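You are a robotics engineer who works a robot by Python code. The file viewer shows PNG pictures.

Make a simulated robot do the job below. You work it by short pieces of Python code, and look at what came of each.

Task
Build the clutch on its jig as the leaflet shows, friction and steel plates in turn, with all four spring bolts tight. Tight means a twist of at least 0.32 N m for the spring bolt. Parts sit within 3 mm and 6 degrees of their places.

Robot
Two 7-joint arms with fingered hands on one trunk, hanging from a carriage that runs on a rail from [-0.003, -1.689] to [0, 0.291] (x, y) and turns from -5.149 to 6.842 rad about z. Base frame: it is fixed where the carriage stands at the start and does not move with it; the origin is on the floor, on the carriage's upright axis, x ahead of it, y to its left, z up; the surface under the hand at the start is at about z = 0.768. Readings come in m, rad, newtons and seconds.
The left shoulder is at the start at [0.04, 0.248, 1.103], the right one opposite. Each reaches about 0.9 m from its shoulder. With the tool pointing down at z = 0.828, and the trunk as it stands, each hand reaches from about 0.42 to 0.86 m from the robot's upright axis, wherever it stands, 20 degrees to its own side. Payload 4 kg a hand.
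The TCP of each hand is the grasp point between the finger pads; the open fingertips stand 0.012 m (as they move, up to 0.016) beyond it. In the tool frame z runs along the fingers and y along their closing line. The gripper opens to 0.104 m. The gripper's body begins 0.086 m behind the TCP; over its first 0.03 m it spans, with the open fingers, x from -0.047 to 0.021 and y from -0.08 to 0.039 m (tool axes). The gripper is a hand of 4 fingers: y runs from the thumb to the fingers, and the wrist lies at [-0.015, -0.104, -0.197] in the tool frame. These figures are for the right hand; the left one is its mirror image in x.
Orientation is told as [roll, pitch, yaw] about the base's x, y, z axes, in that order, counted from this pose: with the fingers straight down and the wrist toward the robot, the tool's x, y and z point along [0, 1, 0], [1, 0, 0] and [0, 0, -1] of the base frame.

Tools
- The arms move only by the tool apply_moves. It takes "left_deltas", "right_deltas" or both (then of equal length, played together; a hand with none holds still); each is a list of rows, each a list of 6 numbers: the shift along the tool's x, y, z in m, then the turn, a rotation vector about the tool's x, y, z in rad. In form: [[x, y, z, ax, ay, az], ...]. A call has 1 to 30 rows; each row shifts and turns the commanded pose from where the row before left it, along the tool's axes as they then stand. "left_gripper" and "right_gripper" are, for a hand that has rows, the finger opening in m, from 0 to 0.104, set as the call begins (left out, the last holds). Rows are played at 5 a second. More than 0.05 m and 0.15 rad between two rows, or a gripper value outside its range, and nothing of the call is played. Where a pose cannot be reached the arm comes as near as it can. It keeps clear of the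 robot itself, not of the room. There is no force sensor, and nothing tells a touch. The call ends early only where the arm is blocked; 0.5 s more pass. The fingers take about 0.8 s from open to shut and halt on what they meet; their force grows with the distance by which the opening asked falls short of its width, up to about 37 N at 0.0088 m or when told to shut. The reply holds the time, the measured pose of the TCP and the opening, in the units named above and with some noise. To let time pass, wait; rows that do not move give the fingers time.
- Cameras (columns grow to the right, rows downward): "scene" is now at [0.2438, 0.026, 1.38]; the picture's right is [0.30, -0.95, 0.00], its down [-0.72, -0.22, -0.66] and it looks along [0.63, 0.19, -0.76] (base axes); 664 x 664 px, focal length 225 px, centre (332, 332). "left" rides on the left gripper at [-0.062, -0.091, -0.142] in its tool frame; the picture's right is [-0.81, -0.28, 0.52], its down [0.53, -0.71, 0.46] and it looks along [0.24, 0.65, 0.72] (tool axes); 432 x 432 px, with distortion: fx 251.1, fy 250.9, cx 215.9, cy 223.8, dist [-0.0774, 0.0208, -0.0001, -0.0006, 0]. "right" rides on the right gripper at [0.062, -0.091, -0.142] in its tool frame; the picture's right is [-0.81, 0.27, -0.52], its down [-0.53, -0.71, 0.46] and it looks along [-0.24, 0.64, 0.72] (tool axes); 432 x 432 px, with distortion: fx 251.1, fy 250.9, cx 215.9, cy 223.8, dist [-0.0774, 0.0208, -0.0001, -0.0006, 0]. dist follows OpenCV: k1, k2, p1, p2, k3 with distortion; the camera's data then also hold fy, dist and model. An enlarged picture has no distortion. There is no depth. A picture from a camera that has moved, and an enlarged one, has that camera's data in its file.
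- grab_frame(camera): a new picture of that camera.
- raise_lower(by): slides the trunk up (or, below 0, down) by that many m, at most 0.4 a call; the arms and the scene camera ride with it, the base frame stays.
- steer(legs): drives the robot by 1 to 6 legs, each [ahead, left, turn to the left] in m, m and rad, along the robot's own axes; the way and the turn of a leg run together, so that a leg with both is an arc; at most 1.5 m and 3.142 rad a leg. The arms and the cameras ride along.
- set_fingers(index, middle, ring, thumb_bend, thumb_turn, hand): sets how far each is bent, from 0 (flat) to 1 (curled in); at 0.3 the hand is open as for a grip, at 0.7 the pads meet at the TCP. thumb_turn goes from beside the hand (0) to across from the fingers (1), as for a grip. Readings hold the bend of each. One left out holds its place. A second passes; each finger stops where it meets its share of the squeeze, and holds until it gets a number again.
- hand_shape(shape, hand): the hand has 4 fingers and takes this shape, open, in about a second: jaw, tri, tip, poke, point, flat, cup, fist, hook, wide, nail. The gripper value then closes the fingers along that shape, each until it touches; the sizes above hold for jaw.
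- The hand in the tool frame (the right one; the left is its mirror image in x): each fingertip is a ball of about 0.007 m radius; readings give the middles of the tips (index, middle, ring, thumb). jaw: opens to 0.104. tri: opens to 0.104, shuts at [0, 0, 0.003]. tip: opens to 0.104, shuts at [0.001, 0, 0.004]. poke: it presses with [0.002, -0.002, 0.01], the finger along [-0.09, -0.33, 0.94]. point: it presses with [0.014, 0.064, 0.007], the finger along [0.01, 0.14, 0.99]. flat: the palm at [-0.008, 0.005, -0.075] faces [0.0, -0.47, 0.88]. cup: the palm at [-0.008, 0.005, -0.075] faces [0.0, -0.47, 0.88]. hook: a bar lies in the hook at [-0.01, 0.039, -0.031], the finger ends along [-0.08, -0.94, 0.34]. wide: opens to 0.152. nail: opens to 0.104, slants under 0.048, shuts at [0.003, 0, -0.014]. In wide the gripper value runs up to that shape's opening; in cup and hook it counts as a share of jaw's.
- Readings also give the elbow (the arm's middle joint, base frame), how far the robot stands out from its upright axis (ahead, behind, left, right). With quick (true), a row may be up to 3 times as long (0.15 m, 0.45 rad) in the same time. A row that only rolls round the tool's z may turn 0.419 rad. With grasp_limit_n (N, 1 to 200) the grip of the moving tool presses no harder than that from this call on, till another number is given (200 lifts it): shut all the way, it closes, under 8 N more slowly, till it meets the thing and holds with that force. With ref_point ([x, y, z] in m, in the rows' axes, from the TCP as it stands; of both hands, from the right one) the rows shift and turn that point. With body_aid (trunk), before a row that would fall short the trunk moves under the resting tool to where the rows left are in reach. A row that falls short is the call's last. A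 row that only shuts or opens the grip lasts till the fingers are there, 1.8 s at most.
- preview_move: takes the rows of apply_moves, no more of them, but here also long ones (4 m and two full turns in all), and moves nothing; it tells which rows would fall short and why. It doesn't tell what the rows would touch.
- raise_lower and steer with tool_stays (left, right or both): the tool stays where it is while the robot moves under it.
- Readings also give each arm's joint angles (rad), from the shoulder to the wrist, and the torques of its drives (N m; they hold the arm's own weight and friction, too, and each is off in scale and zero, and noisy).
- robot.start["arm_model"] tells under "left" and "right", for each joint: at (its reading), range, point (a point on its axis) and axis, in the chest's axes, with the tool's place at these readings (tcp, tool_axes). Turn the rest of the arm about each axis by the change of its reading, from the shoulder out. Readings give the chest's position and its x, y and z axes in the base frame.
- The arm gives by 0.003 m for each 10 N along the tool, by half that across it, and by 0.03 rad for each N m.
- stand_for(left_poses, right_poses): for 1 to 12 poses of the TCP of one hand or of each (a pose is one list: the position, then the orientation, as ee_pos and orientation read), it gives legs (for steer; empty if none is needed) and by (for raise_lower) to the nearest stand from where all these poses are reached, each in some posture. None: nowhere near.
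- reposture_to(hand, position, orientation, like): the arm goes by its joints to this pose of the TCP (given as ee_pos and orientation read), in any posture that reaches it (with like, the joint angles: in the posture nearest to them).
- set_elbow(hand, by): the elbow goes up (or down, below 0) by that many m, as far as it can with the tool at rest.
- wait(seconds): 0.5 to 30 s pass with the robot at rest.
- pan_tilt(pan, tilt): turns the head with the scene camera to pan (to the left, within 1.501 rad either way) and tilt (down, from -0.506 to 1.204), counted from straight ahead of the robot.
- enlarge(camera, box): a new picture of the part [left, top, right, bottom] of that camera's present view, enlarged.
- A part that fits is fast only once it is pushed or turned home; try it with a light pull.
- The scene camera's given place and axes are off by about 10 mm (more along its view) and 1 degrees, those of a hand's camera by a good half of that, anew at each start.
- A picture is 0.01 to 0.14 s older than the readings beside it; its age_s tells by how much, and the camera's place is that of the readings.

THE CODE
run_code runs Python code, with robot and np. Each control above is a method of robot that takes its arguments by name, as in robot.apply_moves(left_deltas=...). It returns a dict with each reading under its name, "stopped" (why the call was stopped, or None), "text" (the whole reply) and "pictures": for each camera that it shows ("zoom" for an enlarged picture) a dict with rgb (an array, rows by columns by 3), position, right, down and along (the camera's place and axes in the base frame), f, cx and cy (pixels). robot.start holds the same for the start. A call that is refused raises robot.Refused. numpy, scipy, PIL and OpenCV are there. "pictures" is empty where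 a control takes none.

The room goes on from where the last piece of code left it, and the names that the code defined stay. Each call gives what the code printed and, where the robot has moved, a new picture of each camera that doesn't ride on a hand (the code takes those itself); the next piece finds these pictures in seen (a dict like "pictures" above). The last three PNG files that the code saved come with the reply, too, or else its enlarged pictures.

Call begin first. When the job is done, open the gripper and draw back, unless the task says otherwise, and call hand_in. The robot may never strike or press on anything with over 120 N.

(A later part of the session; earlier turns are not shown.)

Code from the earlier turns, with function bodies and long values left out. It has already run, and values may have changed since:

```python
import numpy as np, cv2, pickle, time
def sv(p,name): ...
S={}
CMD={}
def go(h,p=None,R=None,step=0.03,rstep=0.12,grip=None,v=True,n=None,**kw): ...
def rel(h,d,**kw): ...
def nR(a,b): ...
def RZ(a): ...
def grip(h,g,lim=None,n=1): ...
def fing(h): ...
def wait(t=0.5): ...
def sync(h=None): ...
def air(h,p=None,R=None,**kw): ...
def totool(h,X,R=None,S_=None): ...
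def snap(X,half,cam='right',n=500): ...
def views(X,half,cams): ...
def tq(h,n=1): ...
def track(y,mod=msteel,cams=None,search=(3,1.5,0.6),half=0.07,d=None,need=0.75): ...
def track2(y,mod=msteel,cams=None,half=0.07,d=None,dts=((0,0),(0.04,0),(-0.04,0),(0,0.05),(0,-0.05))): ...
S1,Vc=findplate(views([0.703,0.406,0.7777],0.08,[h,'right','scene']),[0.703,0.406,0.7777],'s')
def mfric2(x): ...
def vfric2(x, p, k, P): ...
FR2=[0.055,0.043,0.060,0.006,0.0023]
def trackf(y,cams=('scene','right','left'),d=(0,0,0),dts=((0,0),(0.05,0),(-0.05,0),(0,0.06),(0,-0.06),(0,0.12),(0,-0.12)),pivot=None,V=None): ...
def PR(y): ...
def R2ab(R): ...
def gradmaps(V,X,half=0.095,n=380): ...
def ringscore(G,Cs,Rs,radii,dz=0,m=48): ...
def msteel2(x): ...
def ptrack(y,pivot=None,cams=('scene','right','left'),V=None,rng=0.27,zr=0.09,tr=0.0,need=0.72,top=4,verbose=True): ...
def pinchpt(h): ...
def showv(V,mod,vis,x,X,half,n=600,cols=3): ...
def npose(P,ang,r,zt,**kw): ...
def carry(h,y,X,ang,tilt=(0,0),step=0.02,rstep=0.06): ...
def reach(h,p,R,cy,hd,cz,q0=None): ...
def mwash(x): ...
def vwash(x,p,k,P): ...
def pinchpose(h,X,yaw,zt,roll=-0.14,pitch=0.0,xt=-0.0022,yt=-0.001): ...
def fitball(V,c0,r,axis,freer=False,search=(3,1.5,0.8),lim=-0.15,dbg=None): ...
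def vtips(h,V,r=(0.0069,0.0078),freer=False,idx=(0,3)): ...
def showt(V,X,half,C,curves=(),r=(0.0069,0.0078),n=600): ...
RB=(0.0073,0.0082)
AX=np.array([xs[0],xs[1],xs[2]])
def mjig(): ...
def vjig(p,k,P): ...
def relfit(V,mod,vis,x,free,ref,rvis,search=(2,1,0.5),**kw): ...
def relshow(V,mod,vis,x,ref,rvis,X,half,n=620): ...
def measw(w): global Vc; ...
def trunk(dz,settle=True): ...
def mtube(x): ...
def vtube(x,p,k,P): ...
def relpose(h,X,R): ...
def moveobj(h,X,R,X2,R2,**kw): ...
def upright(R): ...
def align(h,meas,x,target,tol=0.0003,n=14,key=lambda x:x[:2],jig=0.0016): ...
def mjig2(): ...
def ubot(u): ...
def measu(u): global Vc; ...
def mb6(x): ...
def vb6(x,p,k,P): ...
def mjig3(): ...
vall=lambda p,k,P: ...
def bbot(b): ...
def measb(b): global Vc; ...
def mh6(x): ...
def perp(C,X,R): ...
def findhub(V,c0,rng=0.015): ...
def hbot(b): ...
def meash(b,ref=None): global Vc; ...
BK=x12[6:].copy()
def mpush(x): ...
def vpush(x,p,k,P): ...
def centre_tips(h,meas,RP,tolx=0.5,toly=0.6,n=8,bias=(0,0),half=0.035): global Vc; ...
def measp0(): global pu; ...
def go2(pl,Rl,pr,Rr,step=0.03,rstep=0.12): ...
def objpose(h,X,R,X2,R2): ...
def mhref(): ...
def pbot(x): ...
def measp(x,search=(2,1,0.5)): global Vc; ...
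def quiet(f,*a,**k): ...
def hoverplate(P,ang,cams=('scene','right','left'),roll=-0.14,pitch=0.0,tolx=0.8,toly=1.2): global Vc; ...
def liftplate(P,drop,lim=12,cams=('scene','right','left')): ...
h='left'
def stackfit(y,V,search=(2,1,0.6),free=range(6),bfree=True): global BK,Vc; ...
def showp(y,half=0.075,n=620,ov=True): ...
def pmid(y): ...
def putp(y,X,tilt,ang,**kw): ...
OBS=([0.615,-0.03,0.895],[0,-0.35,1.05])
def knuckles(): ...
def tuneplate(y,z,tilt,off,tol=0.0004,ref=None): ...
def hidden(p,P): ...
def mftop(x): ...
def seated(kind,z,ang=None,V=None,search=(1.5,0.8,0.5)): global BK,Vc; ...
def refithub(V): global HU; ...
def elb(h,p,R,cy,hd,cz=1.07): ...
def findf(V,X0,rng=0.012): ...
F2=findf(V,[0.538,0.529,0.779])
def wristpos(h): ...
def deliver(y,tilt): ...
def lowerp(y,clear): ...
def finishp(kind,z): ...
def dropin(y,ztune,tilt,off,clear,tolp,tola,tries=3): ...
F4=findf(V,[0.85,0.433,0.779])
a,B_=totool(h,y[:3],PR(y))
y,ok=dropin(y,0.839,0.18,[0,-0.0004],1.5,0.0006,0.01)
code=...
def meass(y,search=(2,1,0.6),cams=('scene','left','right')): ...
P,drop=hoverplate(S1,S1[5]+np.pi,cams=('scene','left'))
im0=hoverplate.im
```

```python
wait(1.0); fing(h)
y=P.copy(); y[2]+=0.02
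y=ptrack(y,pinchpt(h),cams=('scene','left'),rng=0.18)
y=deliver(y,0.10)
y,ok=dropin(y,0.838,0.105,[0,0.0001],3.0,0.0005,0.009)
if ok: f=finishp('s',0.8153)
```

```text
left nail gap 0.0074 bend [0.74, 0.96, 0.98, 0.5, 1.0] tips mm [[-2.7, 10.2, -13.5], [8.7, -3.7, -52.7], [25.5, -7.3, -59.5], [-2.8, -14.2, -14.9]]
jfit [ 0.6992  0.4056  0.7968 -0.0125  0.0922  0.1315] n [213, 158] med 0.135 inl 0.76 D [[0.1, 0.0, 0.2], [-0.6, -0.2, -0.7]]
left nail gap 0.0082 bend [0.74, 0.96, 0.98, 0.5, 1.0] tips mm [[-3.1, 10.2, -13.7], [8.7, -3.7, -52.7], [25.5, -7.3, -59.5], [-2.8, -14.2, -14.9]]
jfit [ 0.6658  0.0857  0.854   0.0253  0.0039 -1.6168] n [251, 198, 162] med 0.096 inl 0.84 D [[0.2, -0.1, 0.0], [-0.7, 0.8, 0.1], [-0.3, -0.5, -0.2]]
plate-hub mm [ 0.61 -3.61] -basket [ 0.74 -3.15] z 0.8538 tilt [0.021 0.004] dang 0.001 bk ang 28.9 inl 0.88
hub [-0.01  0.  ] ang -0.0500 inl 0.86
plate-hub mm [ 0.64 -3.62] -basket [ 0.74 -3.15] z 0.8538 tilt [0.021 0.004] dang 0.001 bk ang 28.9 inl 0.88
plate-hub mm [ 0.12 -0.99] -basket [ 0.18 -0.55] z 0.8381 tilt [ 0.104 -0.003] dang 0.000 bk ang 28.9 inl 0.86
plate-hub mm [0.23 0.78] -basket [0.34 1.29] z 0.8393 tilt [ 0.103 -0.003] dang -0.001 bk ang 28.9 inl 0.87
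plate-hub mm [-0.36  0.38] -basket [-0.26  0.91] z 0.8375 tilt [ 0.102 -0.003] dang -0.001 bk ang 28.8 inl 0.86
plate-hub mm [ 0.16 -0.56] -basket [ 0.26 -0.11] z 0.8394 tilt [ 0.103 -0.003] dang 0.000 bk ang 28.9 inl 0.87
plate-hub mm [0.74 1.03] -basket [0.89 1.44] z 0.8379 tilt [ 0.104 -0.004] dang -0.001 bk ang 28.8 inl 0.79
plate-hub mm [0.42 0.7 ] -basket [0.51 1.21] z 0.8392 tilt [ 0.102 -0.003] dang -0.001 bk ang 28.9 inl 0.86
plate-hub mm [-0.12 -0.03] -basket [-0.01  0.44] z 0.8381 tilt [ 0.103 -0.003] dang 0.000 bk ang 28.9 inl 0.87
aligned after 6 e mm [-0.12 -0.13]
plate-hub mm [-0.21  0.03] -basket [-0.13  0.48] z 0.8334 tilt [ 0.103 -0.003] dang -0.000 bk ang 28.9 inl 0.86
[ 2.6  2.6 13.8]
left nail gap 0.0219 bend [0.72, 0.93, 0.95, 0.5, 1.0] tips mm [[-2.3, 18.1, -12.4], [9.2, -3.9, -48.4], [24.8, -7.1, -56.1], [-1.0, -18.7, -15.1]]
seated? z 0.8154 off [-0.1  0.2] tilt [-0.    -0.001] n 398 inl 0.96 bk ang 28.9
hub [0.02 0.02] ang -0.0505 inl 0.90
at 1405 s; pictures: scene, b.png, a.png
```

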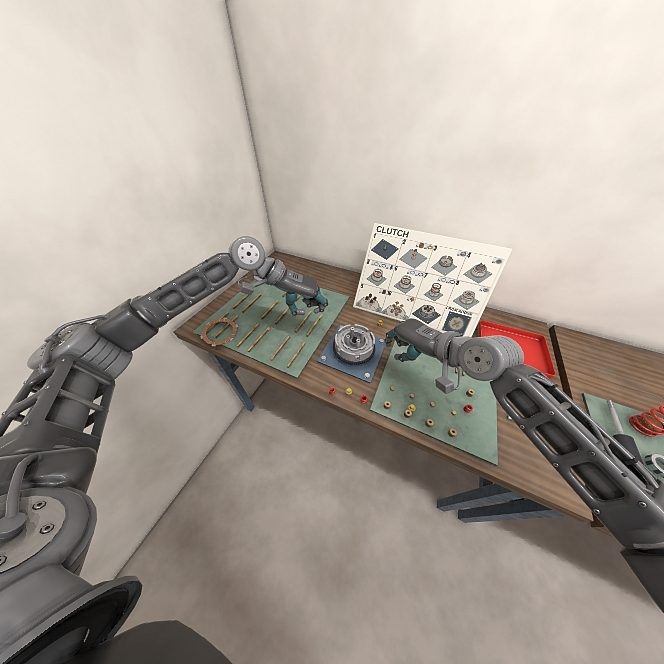

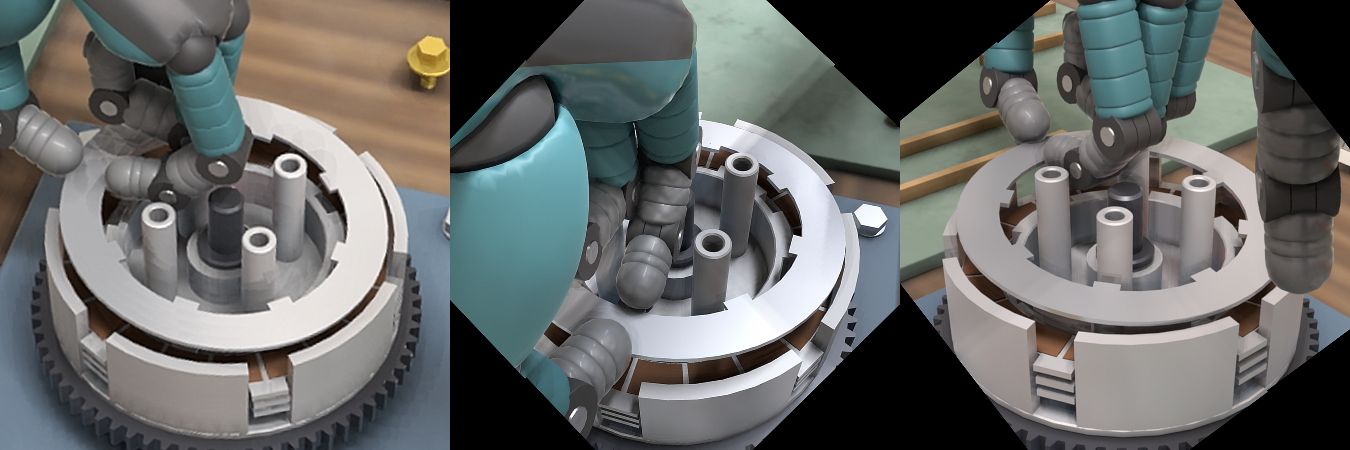

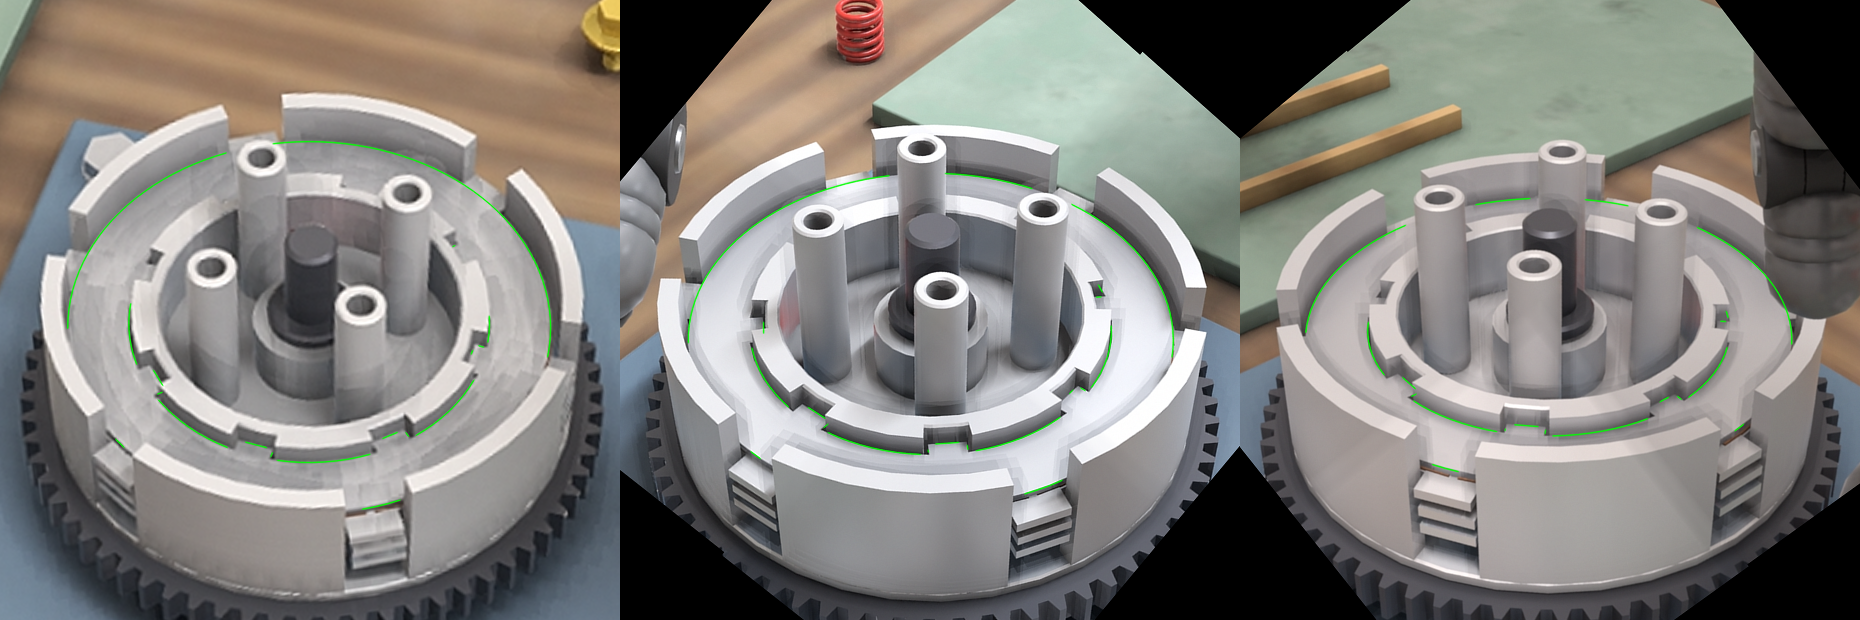

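```python
trunk(-0.02)
air(h,[0.58,0.38,0.87],[-0.07,0,0.0],v=False)
ang=F2[5]; X2=lambda P:P[:3]+PR(P)@np.array([0.0515,0,0])
pp,RR=pinchpose('left',X2(F2),ang,-0.011,roll=-0.07,pitch=0.0,xt=-0.002,yt=-0.0005)
air(h,pp+[0,0,0.05],RR,grip=0.029,v=False); air(h,pp+[0,0,0.013],RR); wait(); print(S['left_elbow'],wristpos(h))
P=F2.copy(); u=np.array([np.cos(ang),np.sin(ang),0]); w=np.array([-u[1],u[0],0]); B=[]
for it in range(4):
    P=ptrack(P,None,cams=('scene','left'),rng=0.03,zr=0,tr=0.0015 if it==0 else 0); Vc=ptrack.V
    C=quiet(vtips,'left',Vc,RB); m=C.mean(0)-X2(P); e=np.array([m@w-0.001,m@u+0.0005]); print('tips off mm',(e*1000).round(1),'dz',((C[:,2]-X2(P)[2])*1000).round(1))
    if (abs(e[0])<0.0008 and abs(e[1])<0.0012) or it==3: break
    B.append(CMD['left'][0]-w*e[0]-u*e[1]); t=np.mean(B,0); t[2]=CMD['left'][0][2]+0.0015*(-1)**it
    go('left',t,None,v=False); wait()
sv(showt(Vc,X2(P),0.06,C,[],RB,n=600),'a.png'); drop=m[2]-0.0035; print(drop)
```

```text
left p [0.5859 0.5515 0.7817] o [-0.071  0.006  0.387] err mm [ 0.   0.7 -1.2] rad [-0.003  0.005 -0.006] gap 0.0285
[0.1567, 0.5229, 1.1137] [0.4798 0.5395 0.9782]
jfit [ 0.5384  0.53    0.7768  0.0933 -0.0594  0.3936] n [260, 181] med 0.091 inl 0.88 D [[0.1, -0.0, -0.0], [-0.4, 0.2, 0.0]]
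tips off mm [-0.7  0.5] dz [13.7 16.5]
0.011630381291756812
at 1412 s; pictures: scene, a.png
```

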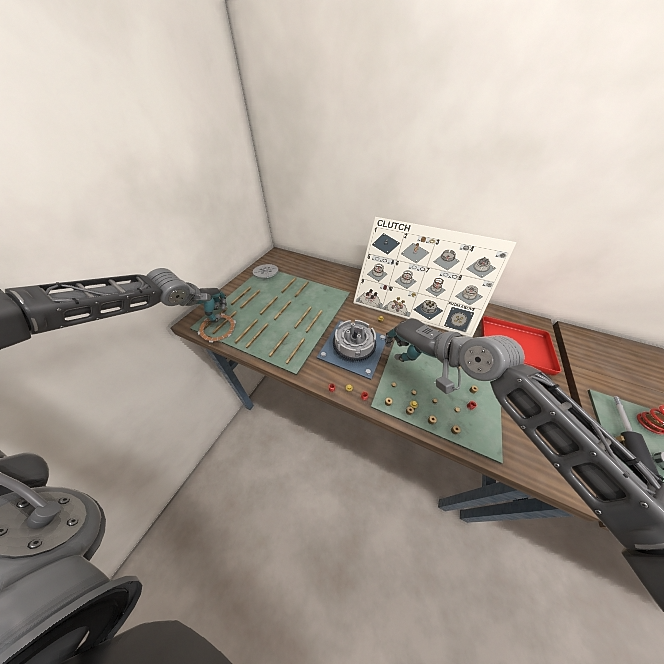

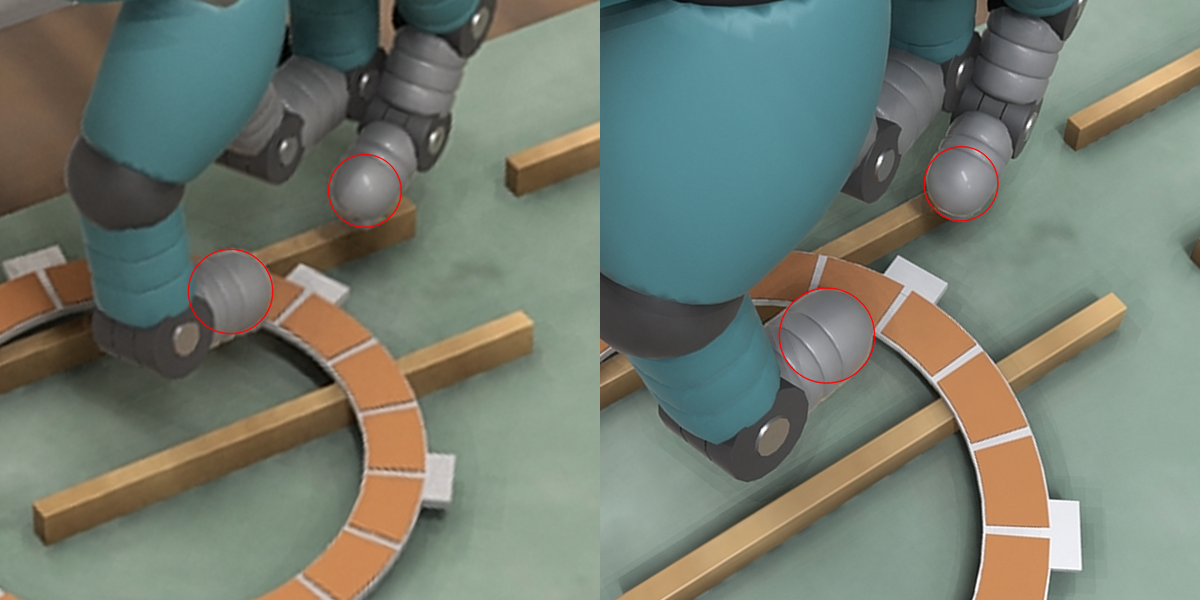

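```python
y=liftplate(P,drop+0.0008,12,cams=('scene','left')); sv(ptrack.im,'a.png')
a,B_=totool(h,y[:3],PR(y)); print(a*1000)
```

```text
left nail gap 0.0079 bend [0.74, 1.0, 1.0, 0.5, 1.0] tips mm [[-4.7, 10.3, -12.2], [9.0, -3.6, -58.2], [24.5, -5.5, -65.3], [-3.5, -14.8, -13.9]]
left nail gap 0.007 bend [0.74, 1.0, 1.0, 0.5, 1.0] tips mm [[-4.9, 9.7, -13.0], [9.0, -3.6, -58.2], [24.5, -5.5, -65.3], [-3.5, -14.8, -13.9]]
jfit [ 0.5383  0.5267  0.7993  0.0431 -0.0004  0.438 ] n [267, 104] med 0.125 inl 0.82 D [[0.1, 0.1, 0.0], [-0.2, -0.4, -0.1]]
[ -3.9497 -52.7712  -6.7102]
at 1421 s; pictures: scene, a.png
```

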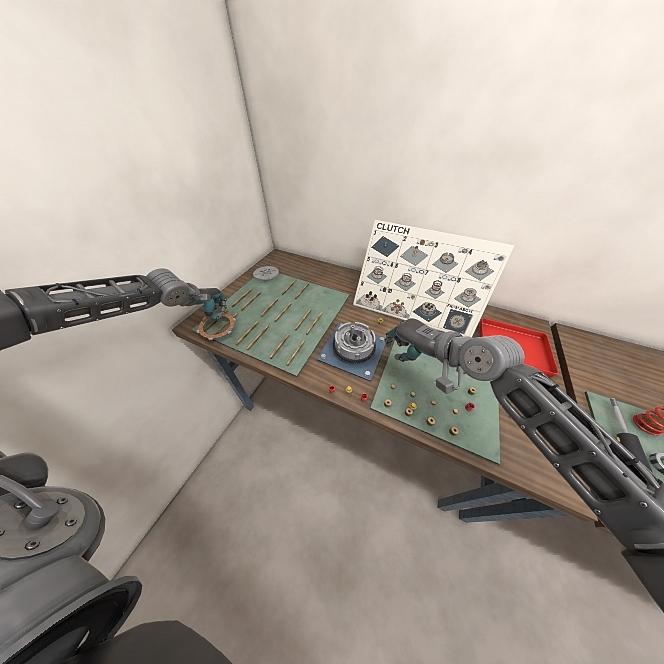

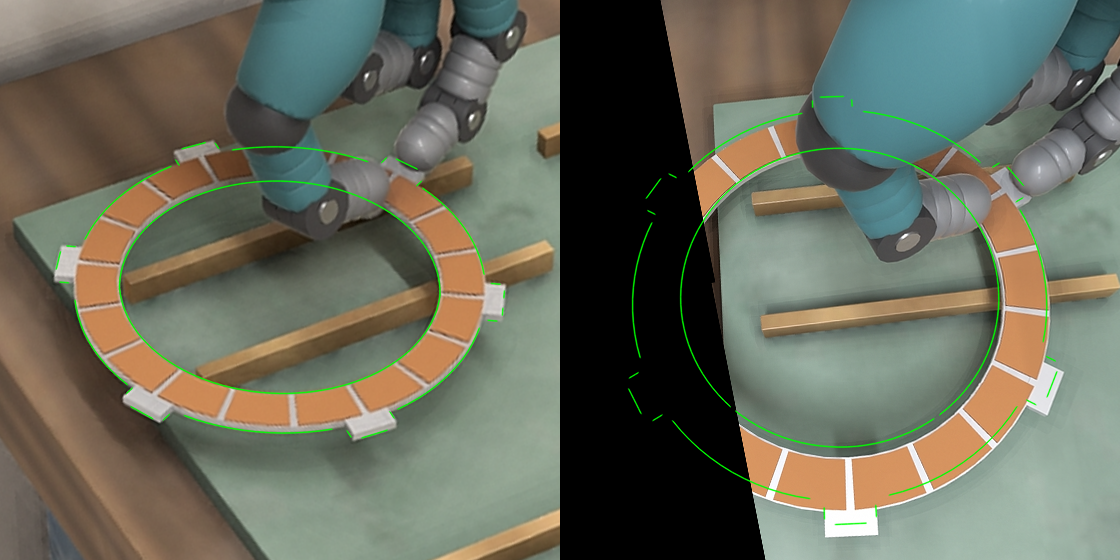

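```python
sync(h); rel(h,[0,0,0.012],v=False); y[2]+=0.012
y=putp(y,[0.57,0.274,0.812],(0,0),0.0,step=0.02,rstep=0.06); wait(1.0); fing(h)
air('right',[0.55,0.06,0.89],[0,-0.45,1.2],v=False); wait()
y=ptrack(y,pinchpt(h),rng=0.21,zr=0.09); sv(ptrack.im,'a.png')
```

```text
left p [0.624  0.2761 0.8038] o [-0.105  0.018 -0.041] err mm [ 1.3  1.5 -0. ] rad [ 0.005 -0.003  0.008] gap 0.0077
left nail gap 0.0077 bend [0.74, 0.97, 0.98, 0.5, 1.0] tips mm [[-2.7, 10.2, -13.1], [9.3, -4.2, -53.3], [25.3, -5.9, -60.0], [-3.0, -13.5, -15.1]]
jfit [0.5707 0.2732 0.8166 0.0361 0.0631 0.0256] n [262, 258, 117] med 0.117 inl 0.85 D [[-0.0, -0.0, 0.1], [0.5, 0.3, -0.1], [-0.5, -0.2, -0.1]]
at 1427 s; pictures: scene, a.png
```

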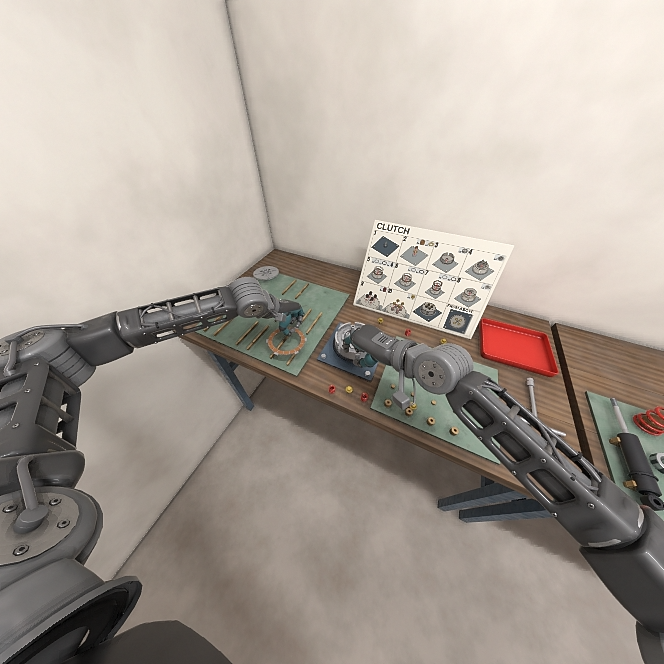

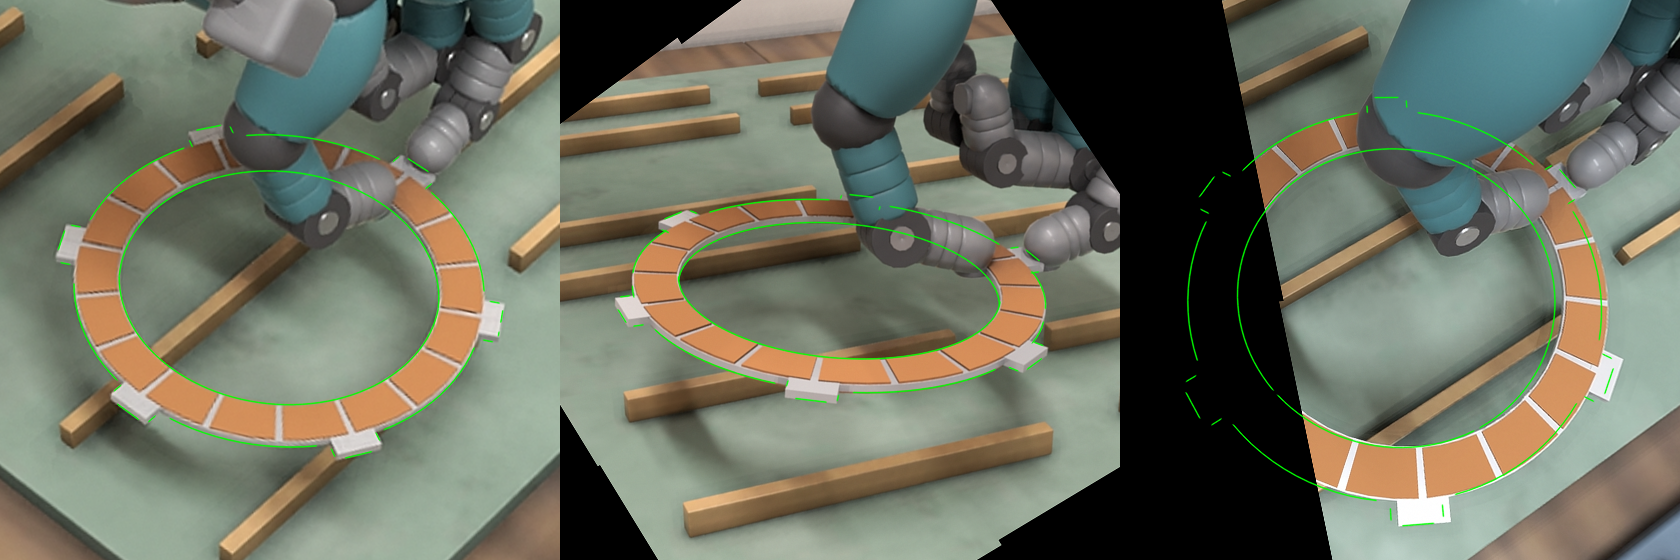

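```python
y=putp(y,[0.57,0.274,0.787],(0,0),0.0,step=0.008,rstep=0.06); wait()
y=ptrack(y,pinchpt(h),cams=('scene','right'),rng=0.12,zr=0.06)
y=putp(y,[0.57,0.274,0.7805],(0,0),0.0,step=0.008,rstep=0.06); wait()
grip(h,0.03,200); wait(); rel(h,[0,0,0.02],step=0.01); rel(h,[-0.03,0,0.03],v=False); wait()
F2=ptrack(np.array([0.57,0.274,0.779,0,0,0,*FR2]),None,cams=('scene','right'),rng=0,zr=0,tr=0.0045)
P,drop=hoverplate(F2,F2[5]+np.pi,pitch=0.05); print(P[:6],drop); im0=hoverplate.im
y=liftplate(P,drop,12); sv(np.vstack([cv2.resize(im0,(1680,560)),ptrack.im]),'a.png'); print(S['chest position'],CMD['right'][0])
```

```text
left p [0.6252 0.2757 0.7775] o [-0.14  -0.041 -0.074] err mm [2.5 2.1 0.1] rad [0.003 0.003 0.001] gap 0.0076
jfit [ 0.5696  0.2739  0.7874 -0.0009  0.0089 -0.0114] n [267, 251] med 0.068 inl 0.92 D [[-0.1, -0.1, -0.0], [0.4, 0.2, 0.0]]
left p [0.6249 0.2752 0.7706] o [-0.14  -0.056 -0.062] err mm [ 1.7  0.9 -0.4] rad [ 0.001 -0.003  0.001] gap 0.0076
left p [0.6245 0.2756 0.7921] o [-0.141 -0.056 -0.061] err mm [1.3 1.3 1.1] rad [-0.    -0.003  0.002] gap 0.0303
jfit [ 0.5705  0.2751  0.7789  0.0012 -0.0011 -0.0082] n [263, 277] med 0.068 inl 0.93 D [[-0.1, -0.1, 0.0], [0.3, 0.4, -0.0]]
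tips off mm [-1.2  0.6] dz [13.7 17. ] inl 0.87
tips off mm [-0.2  0.3] dz [14.8 18.7] inl 0.90
[ 0.5707  0.2752  0.7789  0.0008 -0.0008 -0.0082] 0.013244014258464169
left nail gap 0.0095 bend [0.74, 0.97, 0.99, 0.5, 1.0] tips mm [[-3.7, 11.1, -13.3], [8.2, -2.9, -52.7], [24.9, -6.0, -60.6], [-2.6, -15.4, -15.2]]
left nail gap 0.0077 bend [0.74, 1.0, 1.0, 0.5, 1.0] tips mm [[-4.1, 11.3, -12.4], [8.3, -2.6, -58.6], [24.9, -3.6, -64.0], [-1.7, -13.7, -13.9]]
jfit [ 0.5695  0.2725  0.7983 -0.0066  0.0037 -0.0569] n [234, 254, 183] med 0.099 inl 0.83 D [[0.1, 0.0, 0.1], [0.5, -0.1, -0.0], [-0.8, 0.1, -0.2]]
[-0.0, -0.0287, 1.0748] [0.5502 0.0606 0.8991]
at 1446 s; pictures: scene, a.png
```

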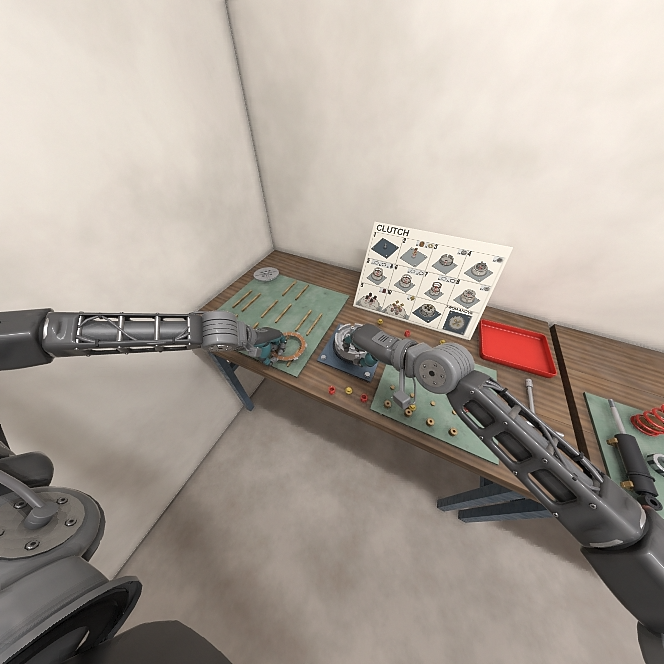

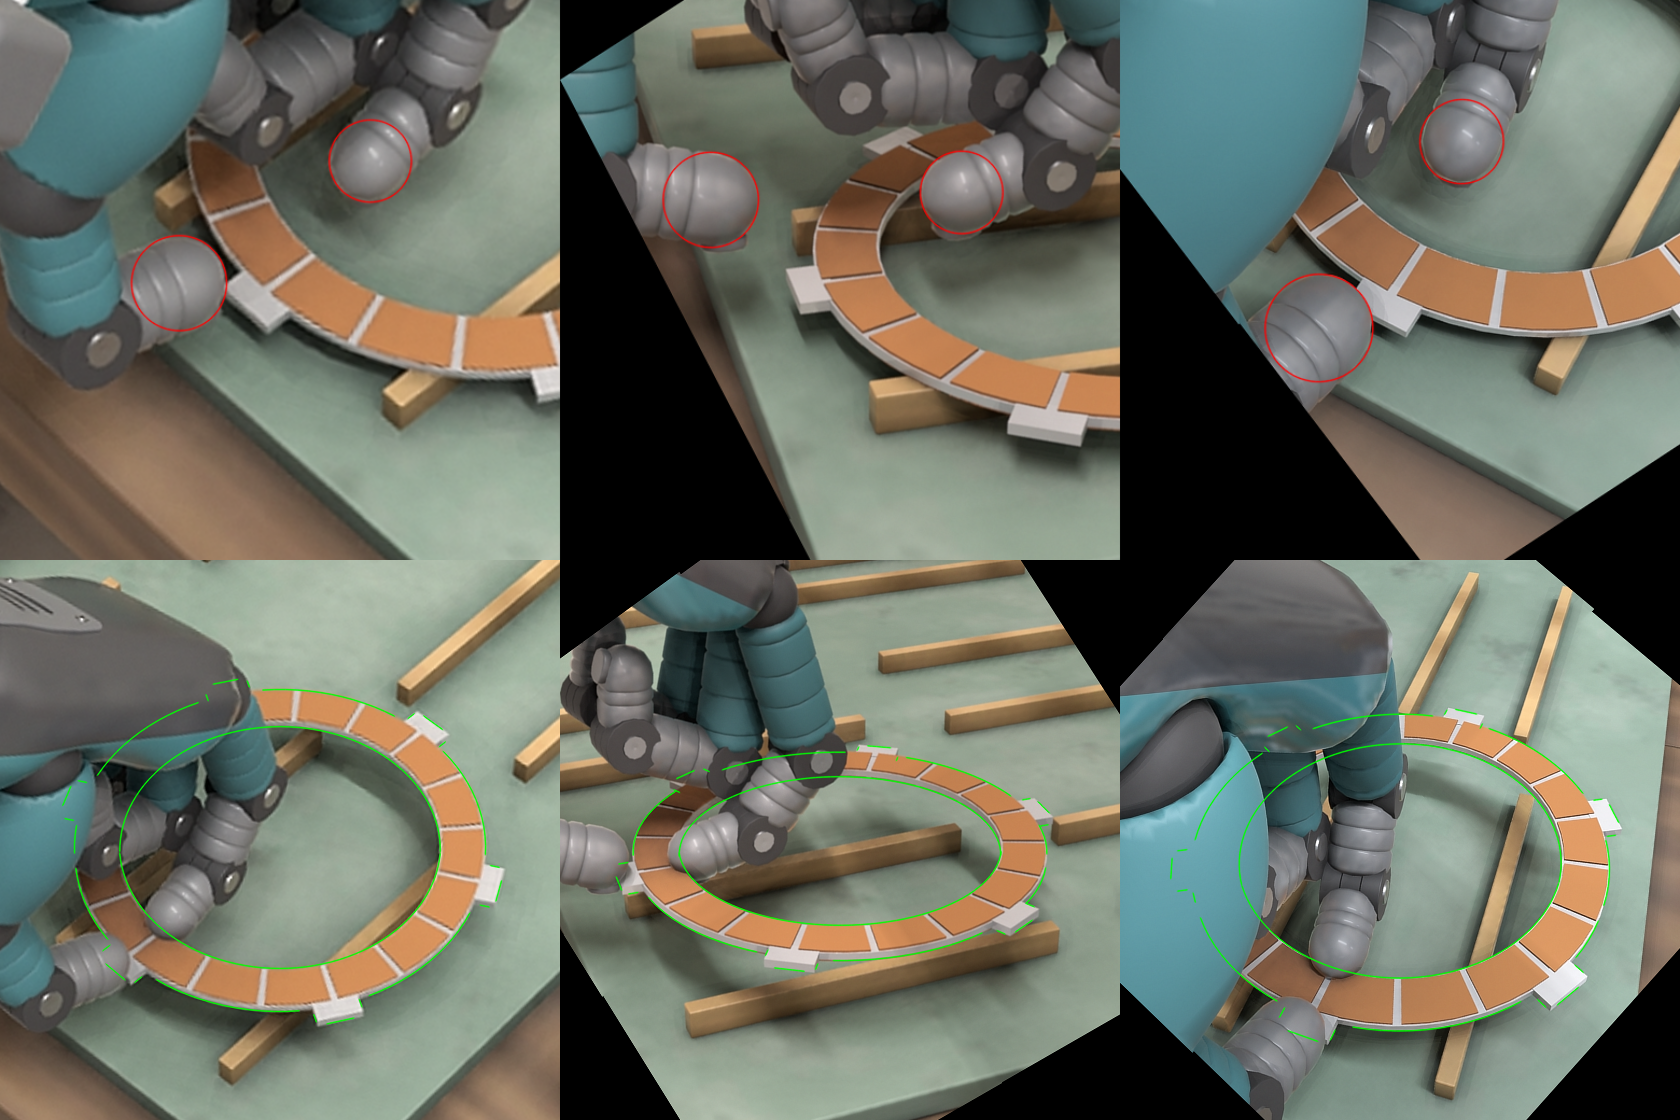

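```python
air('right',*OBS,v=False)
y=deliver(y,0.17)
y=tuneplate(y,0.843,0.165,np.array([0,-0.0004]),tol=0.0008)
y,ok=dropin(y,0.839,0.165,[0,-0.0004],1.8,0.0006,0.01)
if ok: f=finishp('f',0.8181)
```

```text
left nail gap 0.0077 bend [0.74, 1.0, 1.0, 0.5, 1.0] tips mm [[-4.3, 10.0, -13.1], [8.3, -2.6, -58.6], [24.9, -3.6, -64.0], [-4.6, -15.3, -13.8]]
jfit [ 0.6659  0.0893  0.8585  0.0848  0.0188 -1.579 ] n [227, 232, 192] med 0.097 inl 0.83 D [[0.1, -0.2, 0.0], [-0.2, 0.4, -0.3], [-0.2, 0.2, 0.2]]
plate-hub mm [0.9 0.3] -basket [1.03 0.73] z 0.8582 tilt [0.084 0.019] dang 0.011 bk ang 28.9 inl 0.83
hub [0.01 0.03] ang -0.0499 inl 0.82
plate-hub mm [0.91 0.29] -basket [1.03 0.74] z 0.8582 tilt [0.084 0.018] dang 0.011 bk ang 28.9 inl 0.83
plate-hub mm [ 5.55 -0.7 ] -basket [ 5.69 -0.25] z 0.8428 tilt [ 0.166 -0.043] dang 0.085 bk ang 28.9 inl 0.85
plate-hub mm [-0.38 -0.65] -basket [-0.22 -0.19] z 0.8451 tilt [ 0.159 -0.001] dang 0.002 bk ang 28.9 inl 0.83
aligned after 0 e mm [-0.22  0.21]
plate-hub mm [-0.38 -0.9 ] -basket [-0.25 -0.5 ] z 0.8386 tilt [0.166 0.003] dang -0.002 bk ang 28.9 inl 0.84
aligned after 0 e mm [-0.25 -0.1 ]
plate-hub mm [-2.12 -1.2 ] -basket [-1.95 -0.75] z 0.8361 tilt [0.134 0.009] dang -0.042 bk ang 28.8 inl 0.81
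[ 0.2  0.8 16. ]
plate-hub mm [-2.19 -0.99] -basket [-2.01 -0.57] z 0.8378 tilt [0.143 0.01 ] dang -0.043 bk ang 28.8 inl 0.83
plate-hub mm [-0.25 -0.99] -basket [-0.1  -0.59] z 0.8389 tilt [ 0.17  -0.001] dang -0.007 bk ang 28.8 inl 0.84
plate-hub mm [-1.04 -0.42] -basket [-0.77  0.06] z 0.8385 tilt [0.197 0.005] dang -0.015 bk ang 28.8 inl 0.79
plate-hub mm [-0.6  -0.89] -basket [-0.41 -0.44] z 0.8380 tilt [0.2   0.007] dang -0.013 bk ang 28.7 inl 0.84
plate-hub mm [-0.65 -0.88] -basket [-0.43 -0.46] z 0.8386 tilt [0.208 0.008] dang -0.014 bk ang 28.6 inl 0.85
plate-hub mm [-0.39 -0.97] -basket [-0.19 -0.54] z 0.8375 tilt [0.202 0.007] dang -0.011 bk ang 28.6 inl 0.83
aligned after 2 e mm [-0.2  -0.12]
plate-hub mm [-0.29 -0.85] -basket [-0.08 -0.55] z 0.8327 tilt [ 0.195 -0.011] dang -0.011 bk ang 28.5 inl 0.74
[ 1.2  1.1 16.6]
plate-hub mm [-0.43 -0.58] -basket [-0.2  -0.19] z 0.8347 tilt [0.258 0.011] dang -0.009 bk ang 28.3 inl 0.84
plate-hub mm [-1.98 -0.08] -basket [-1.74  0.37] z 0.8397 tilt [ 0.166 -0.005] dang -0.039 bk ang 28.2 inl 0.83
plate-hub mm [-0.79 -1.9 ] -basket [-0.56 -1.4 ] z 0.8400 tilt [ 0.161 -0.004] dang -0.003 bk ang 28.2 inl 0.77
plate-hub mm [-0.07 -0.38] -basket [0.08 0.1 ] z 0.8418 tilt [ 0.159 -0.003] dang -0.004 bk ang 28.2 inl 0.84
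plate-hub mm [ 0.14 -0.48] -basket [ 0.36 -0.02] z 0.8431 tilt [ 0.115 -0.006] dang 0.003 bk ang 28.1 inl 0.84
plate-hub mm [ 0.16 -0.45] -basket [0.33 0.04] z 0.8440 tilt [ 0.115 -0.006] dang 0.004 bk ang 28.1 inl 0.83
plate-hub mm [ 0.1  -0.45] -basket [ 0.29 -0.01] z 0.8429 tilt [ 0.115 -0.005] dang 0.004 bk ang 28.1 inl 0.84
plate-hub mm [-0.64 -1.11] -basket [-0.39 -0.59] z 0.8445 tilt [ 0.115 -0.004] dang 0.004 bk ang 28.1 inl 0.78
plate-hub mm [-0.4  -0.87] -basket [-0.2  -0.42] z 0.8432 tilt [ 0.115 -0.005] dang 0.003 bk ang 28.2 inl 0.83
aligned after 6 e mm [-0.16  0.02]
plate-hub mm [-1.41  0.25] -basket [-1.18  0.62] z 0.8314 tilt [0.171 0.09 ] dang -0.069 bk ang 28.1 inl 0.76
[ 1.4  2.8 14.4]
at 1480 s; pictures: scene, b.png
```

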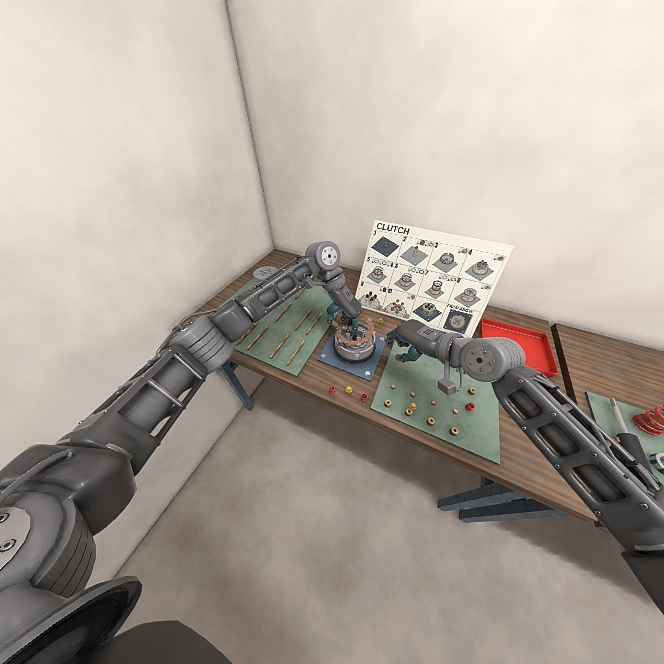

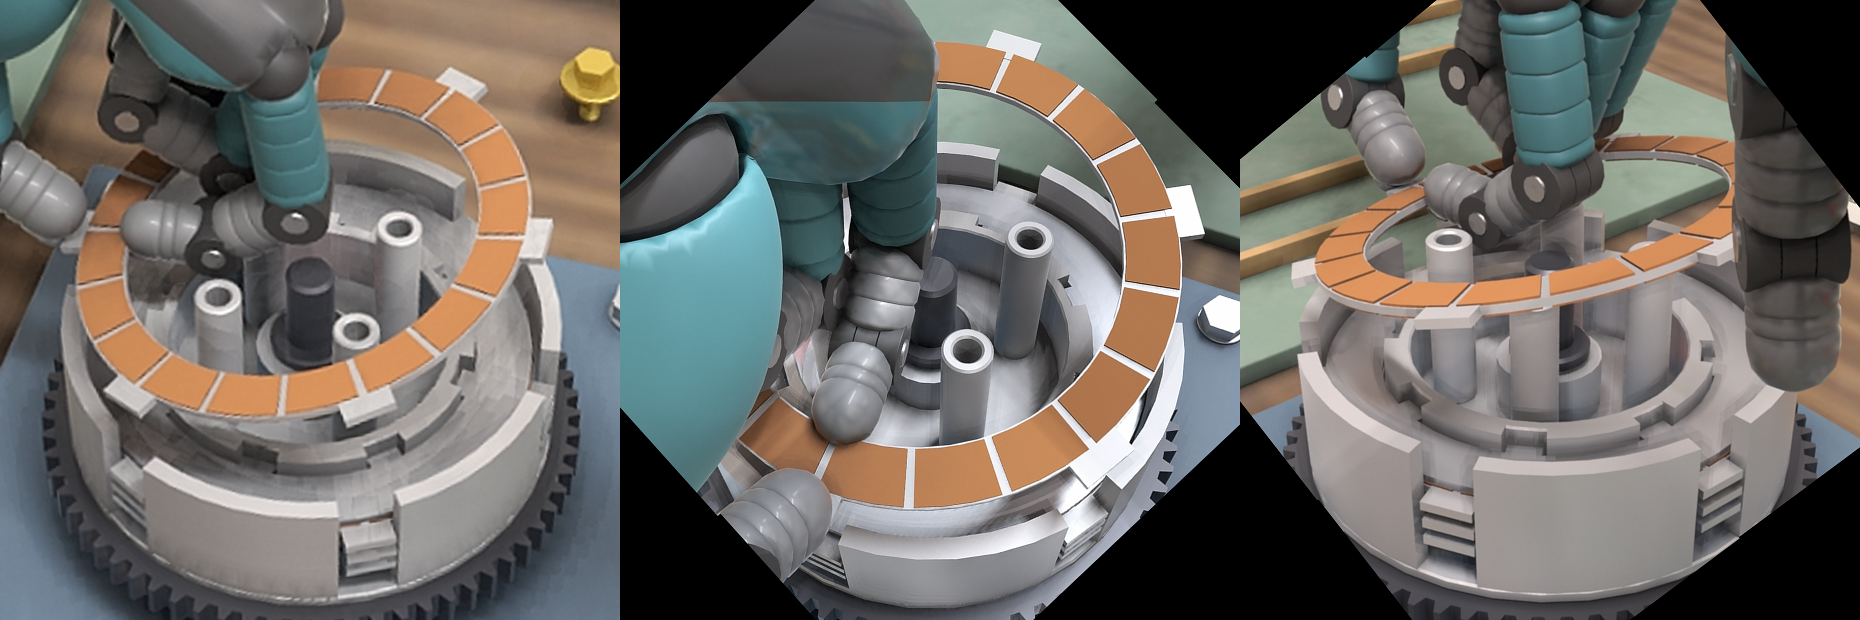

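```python
trunk(0.006); fing(h)
def wide(y):
    pv=pinchpt('left'); R=nR(0,0)@RZ(y[5]); z=y.copy(); z[3:5]=0; z[:3]=pv+R@np.array([0.0515,0,0])
    V=views([AX[0],AX[1],0.845],0.078,['scene','left','right'])
    z=quiet(ptrack,z,pv,V=V,rng=0.3,zr=0.09,need=0,top=5); return stackfit(z,V,(1.5,0.8,0.5))
y[5]=BK[5]-2*np.pi/3
for i in range(3):
    y=wide(y); fing(h); wait(1.0)
sv(showp(y),'a.png')
```

```text
left nail gap 0.0073 bend [0.74, 1.0, 1.0, 0.5, 1.0] tips mm [[-2.9, 8.9, -12.5], [8.3, -2.6, -58.6], [24.9, -3.6, -64.0], [-2.9, -14.7, -14.3]]
plate-hub mm [ 1.21 -0.78] -basket [ 1.38 -0.3 ] z 0.8438 tilt [ 0.037 -0.013] dang 0.040 bk ang 28.2 inl 0.82
left nail gap 0.0073 bend [0.74, 1.0, 1.0, 0.5, 1.0] tips mm [[-2.9, 8.9, -12.5], [8.3, -2.6, -58.6], [24.9, -3.6, -64.0], [-2.9, -14.7, -14.3]]
plate-hub mm [ 0.88 -0.92] -basket [ 1.04 -0.48] z 0.8375 tilt [0.155 0.01 ] dang 0.036 bk ang 28.2 inl 0.85
left nail gap 0.0073 bend [0.74, 1.0, 1.0, 0.5, 1.0] tips mm [[-3.3, 11.1, -13.0], [8.3, -2.6, -58.6], [24.9, -3.6, -64.0], [-3.0, -14.3, -15.2]]
plate-hub mm [ 0.83 -0.89] -basket [ 1.01 -0.44] z 0.8375 tilt [0.155 0.011] dang 0.036 bk ang 28.2 inl 0.84
left nail gap 0.0073 bend [0.74, 1.0, 1.0, 0.5, 1.0] tips mm [[-3.3, 11.1, -13.0], [8.3, -2.6, -58.6], [24.9, -3.6, -64.0], [-3.0, -14.3, -15.2]]
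at 1484 s; pictures: scene, a.png
```

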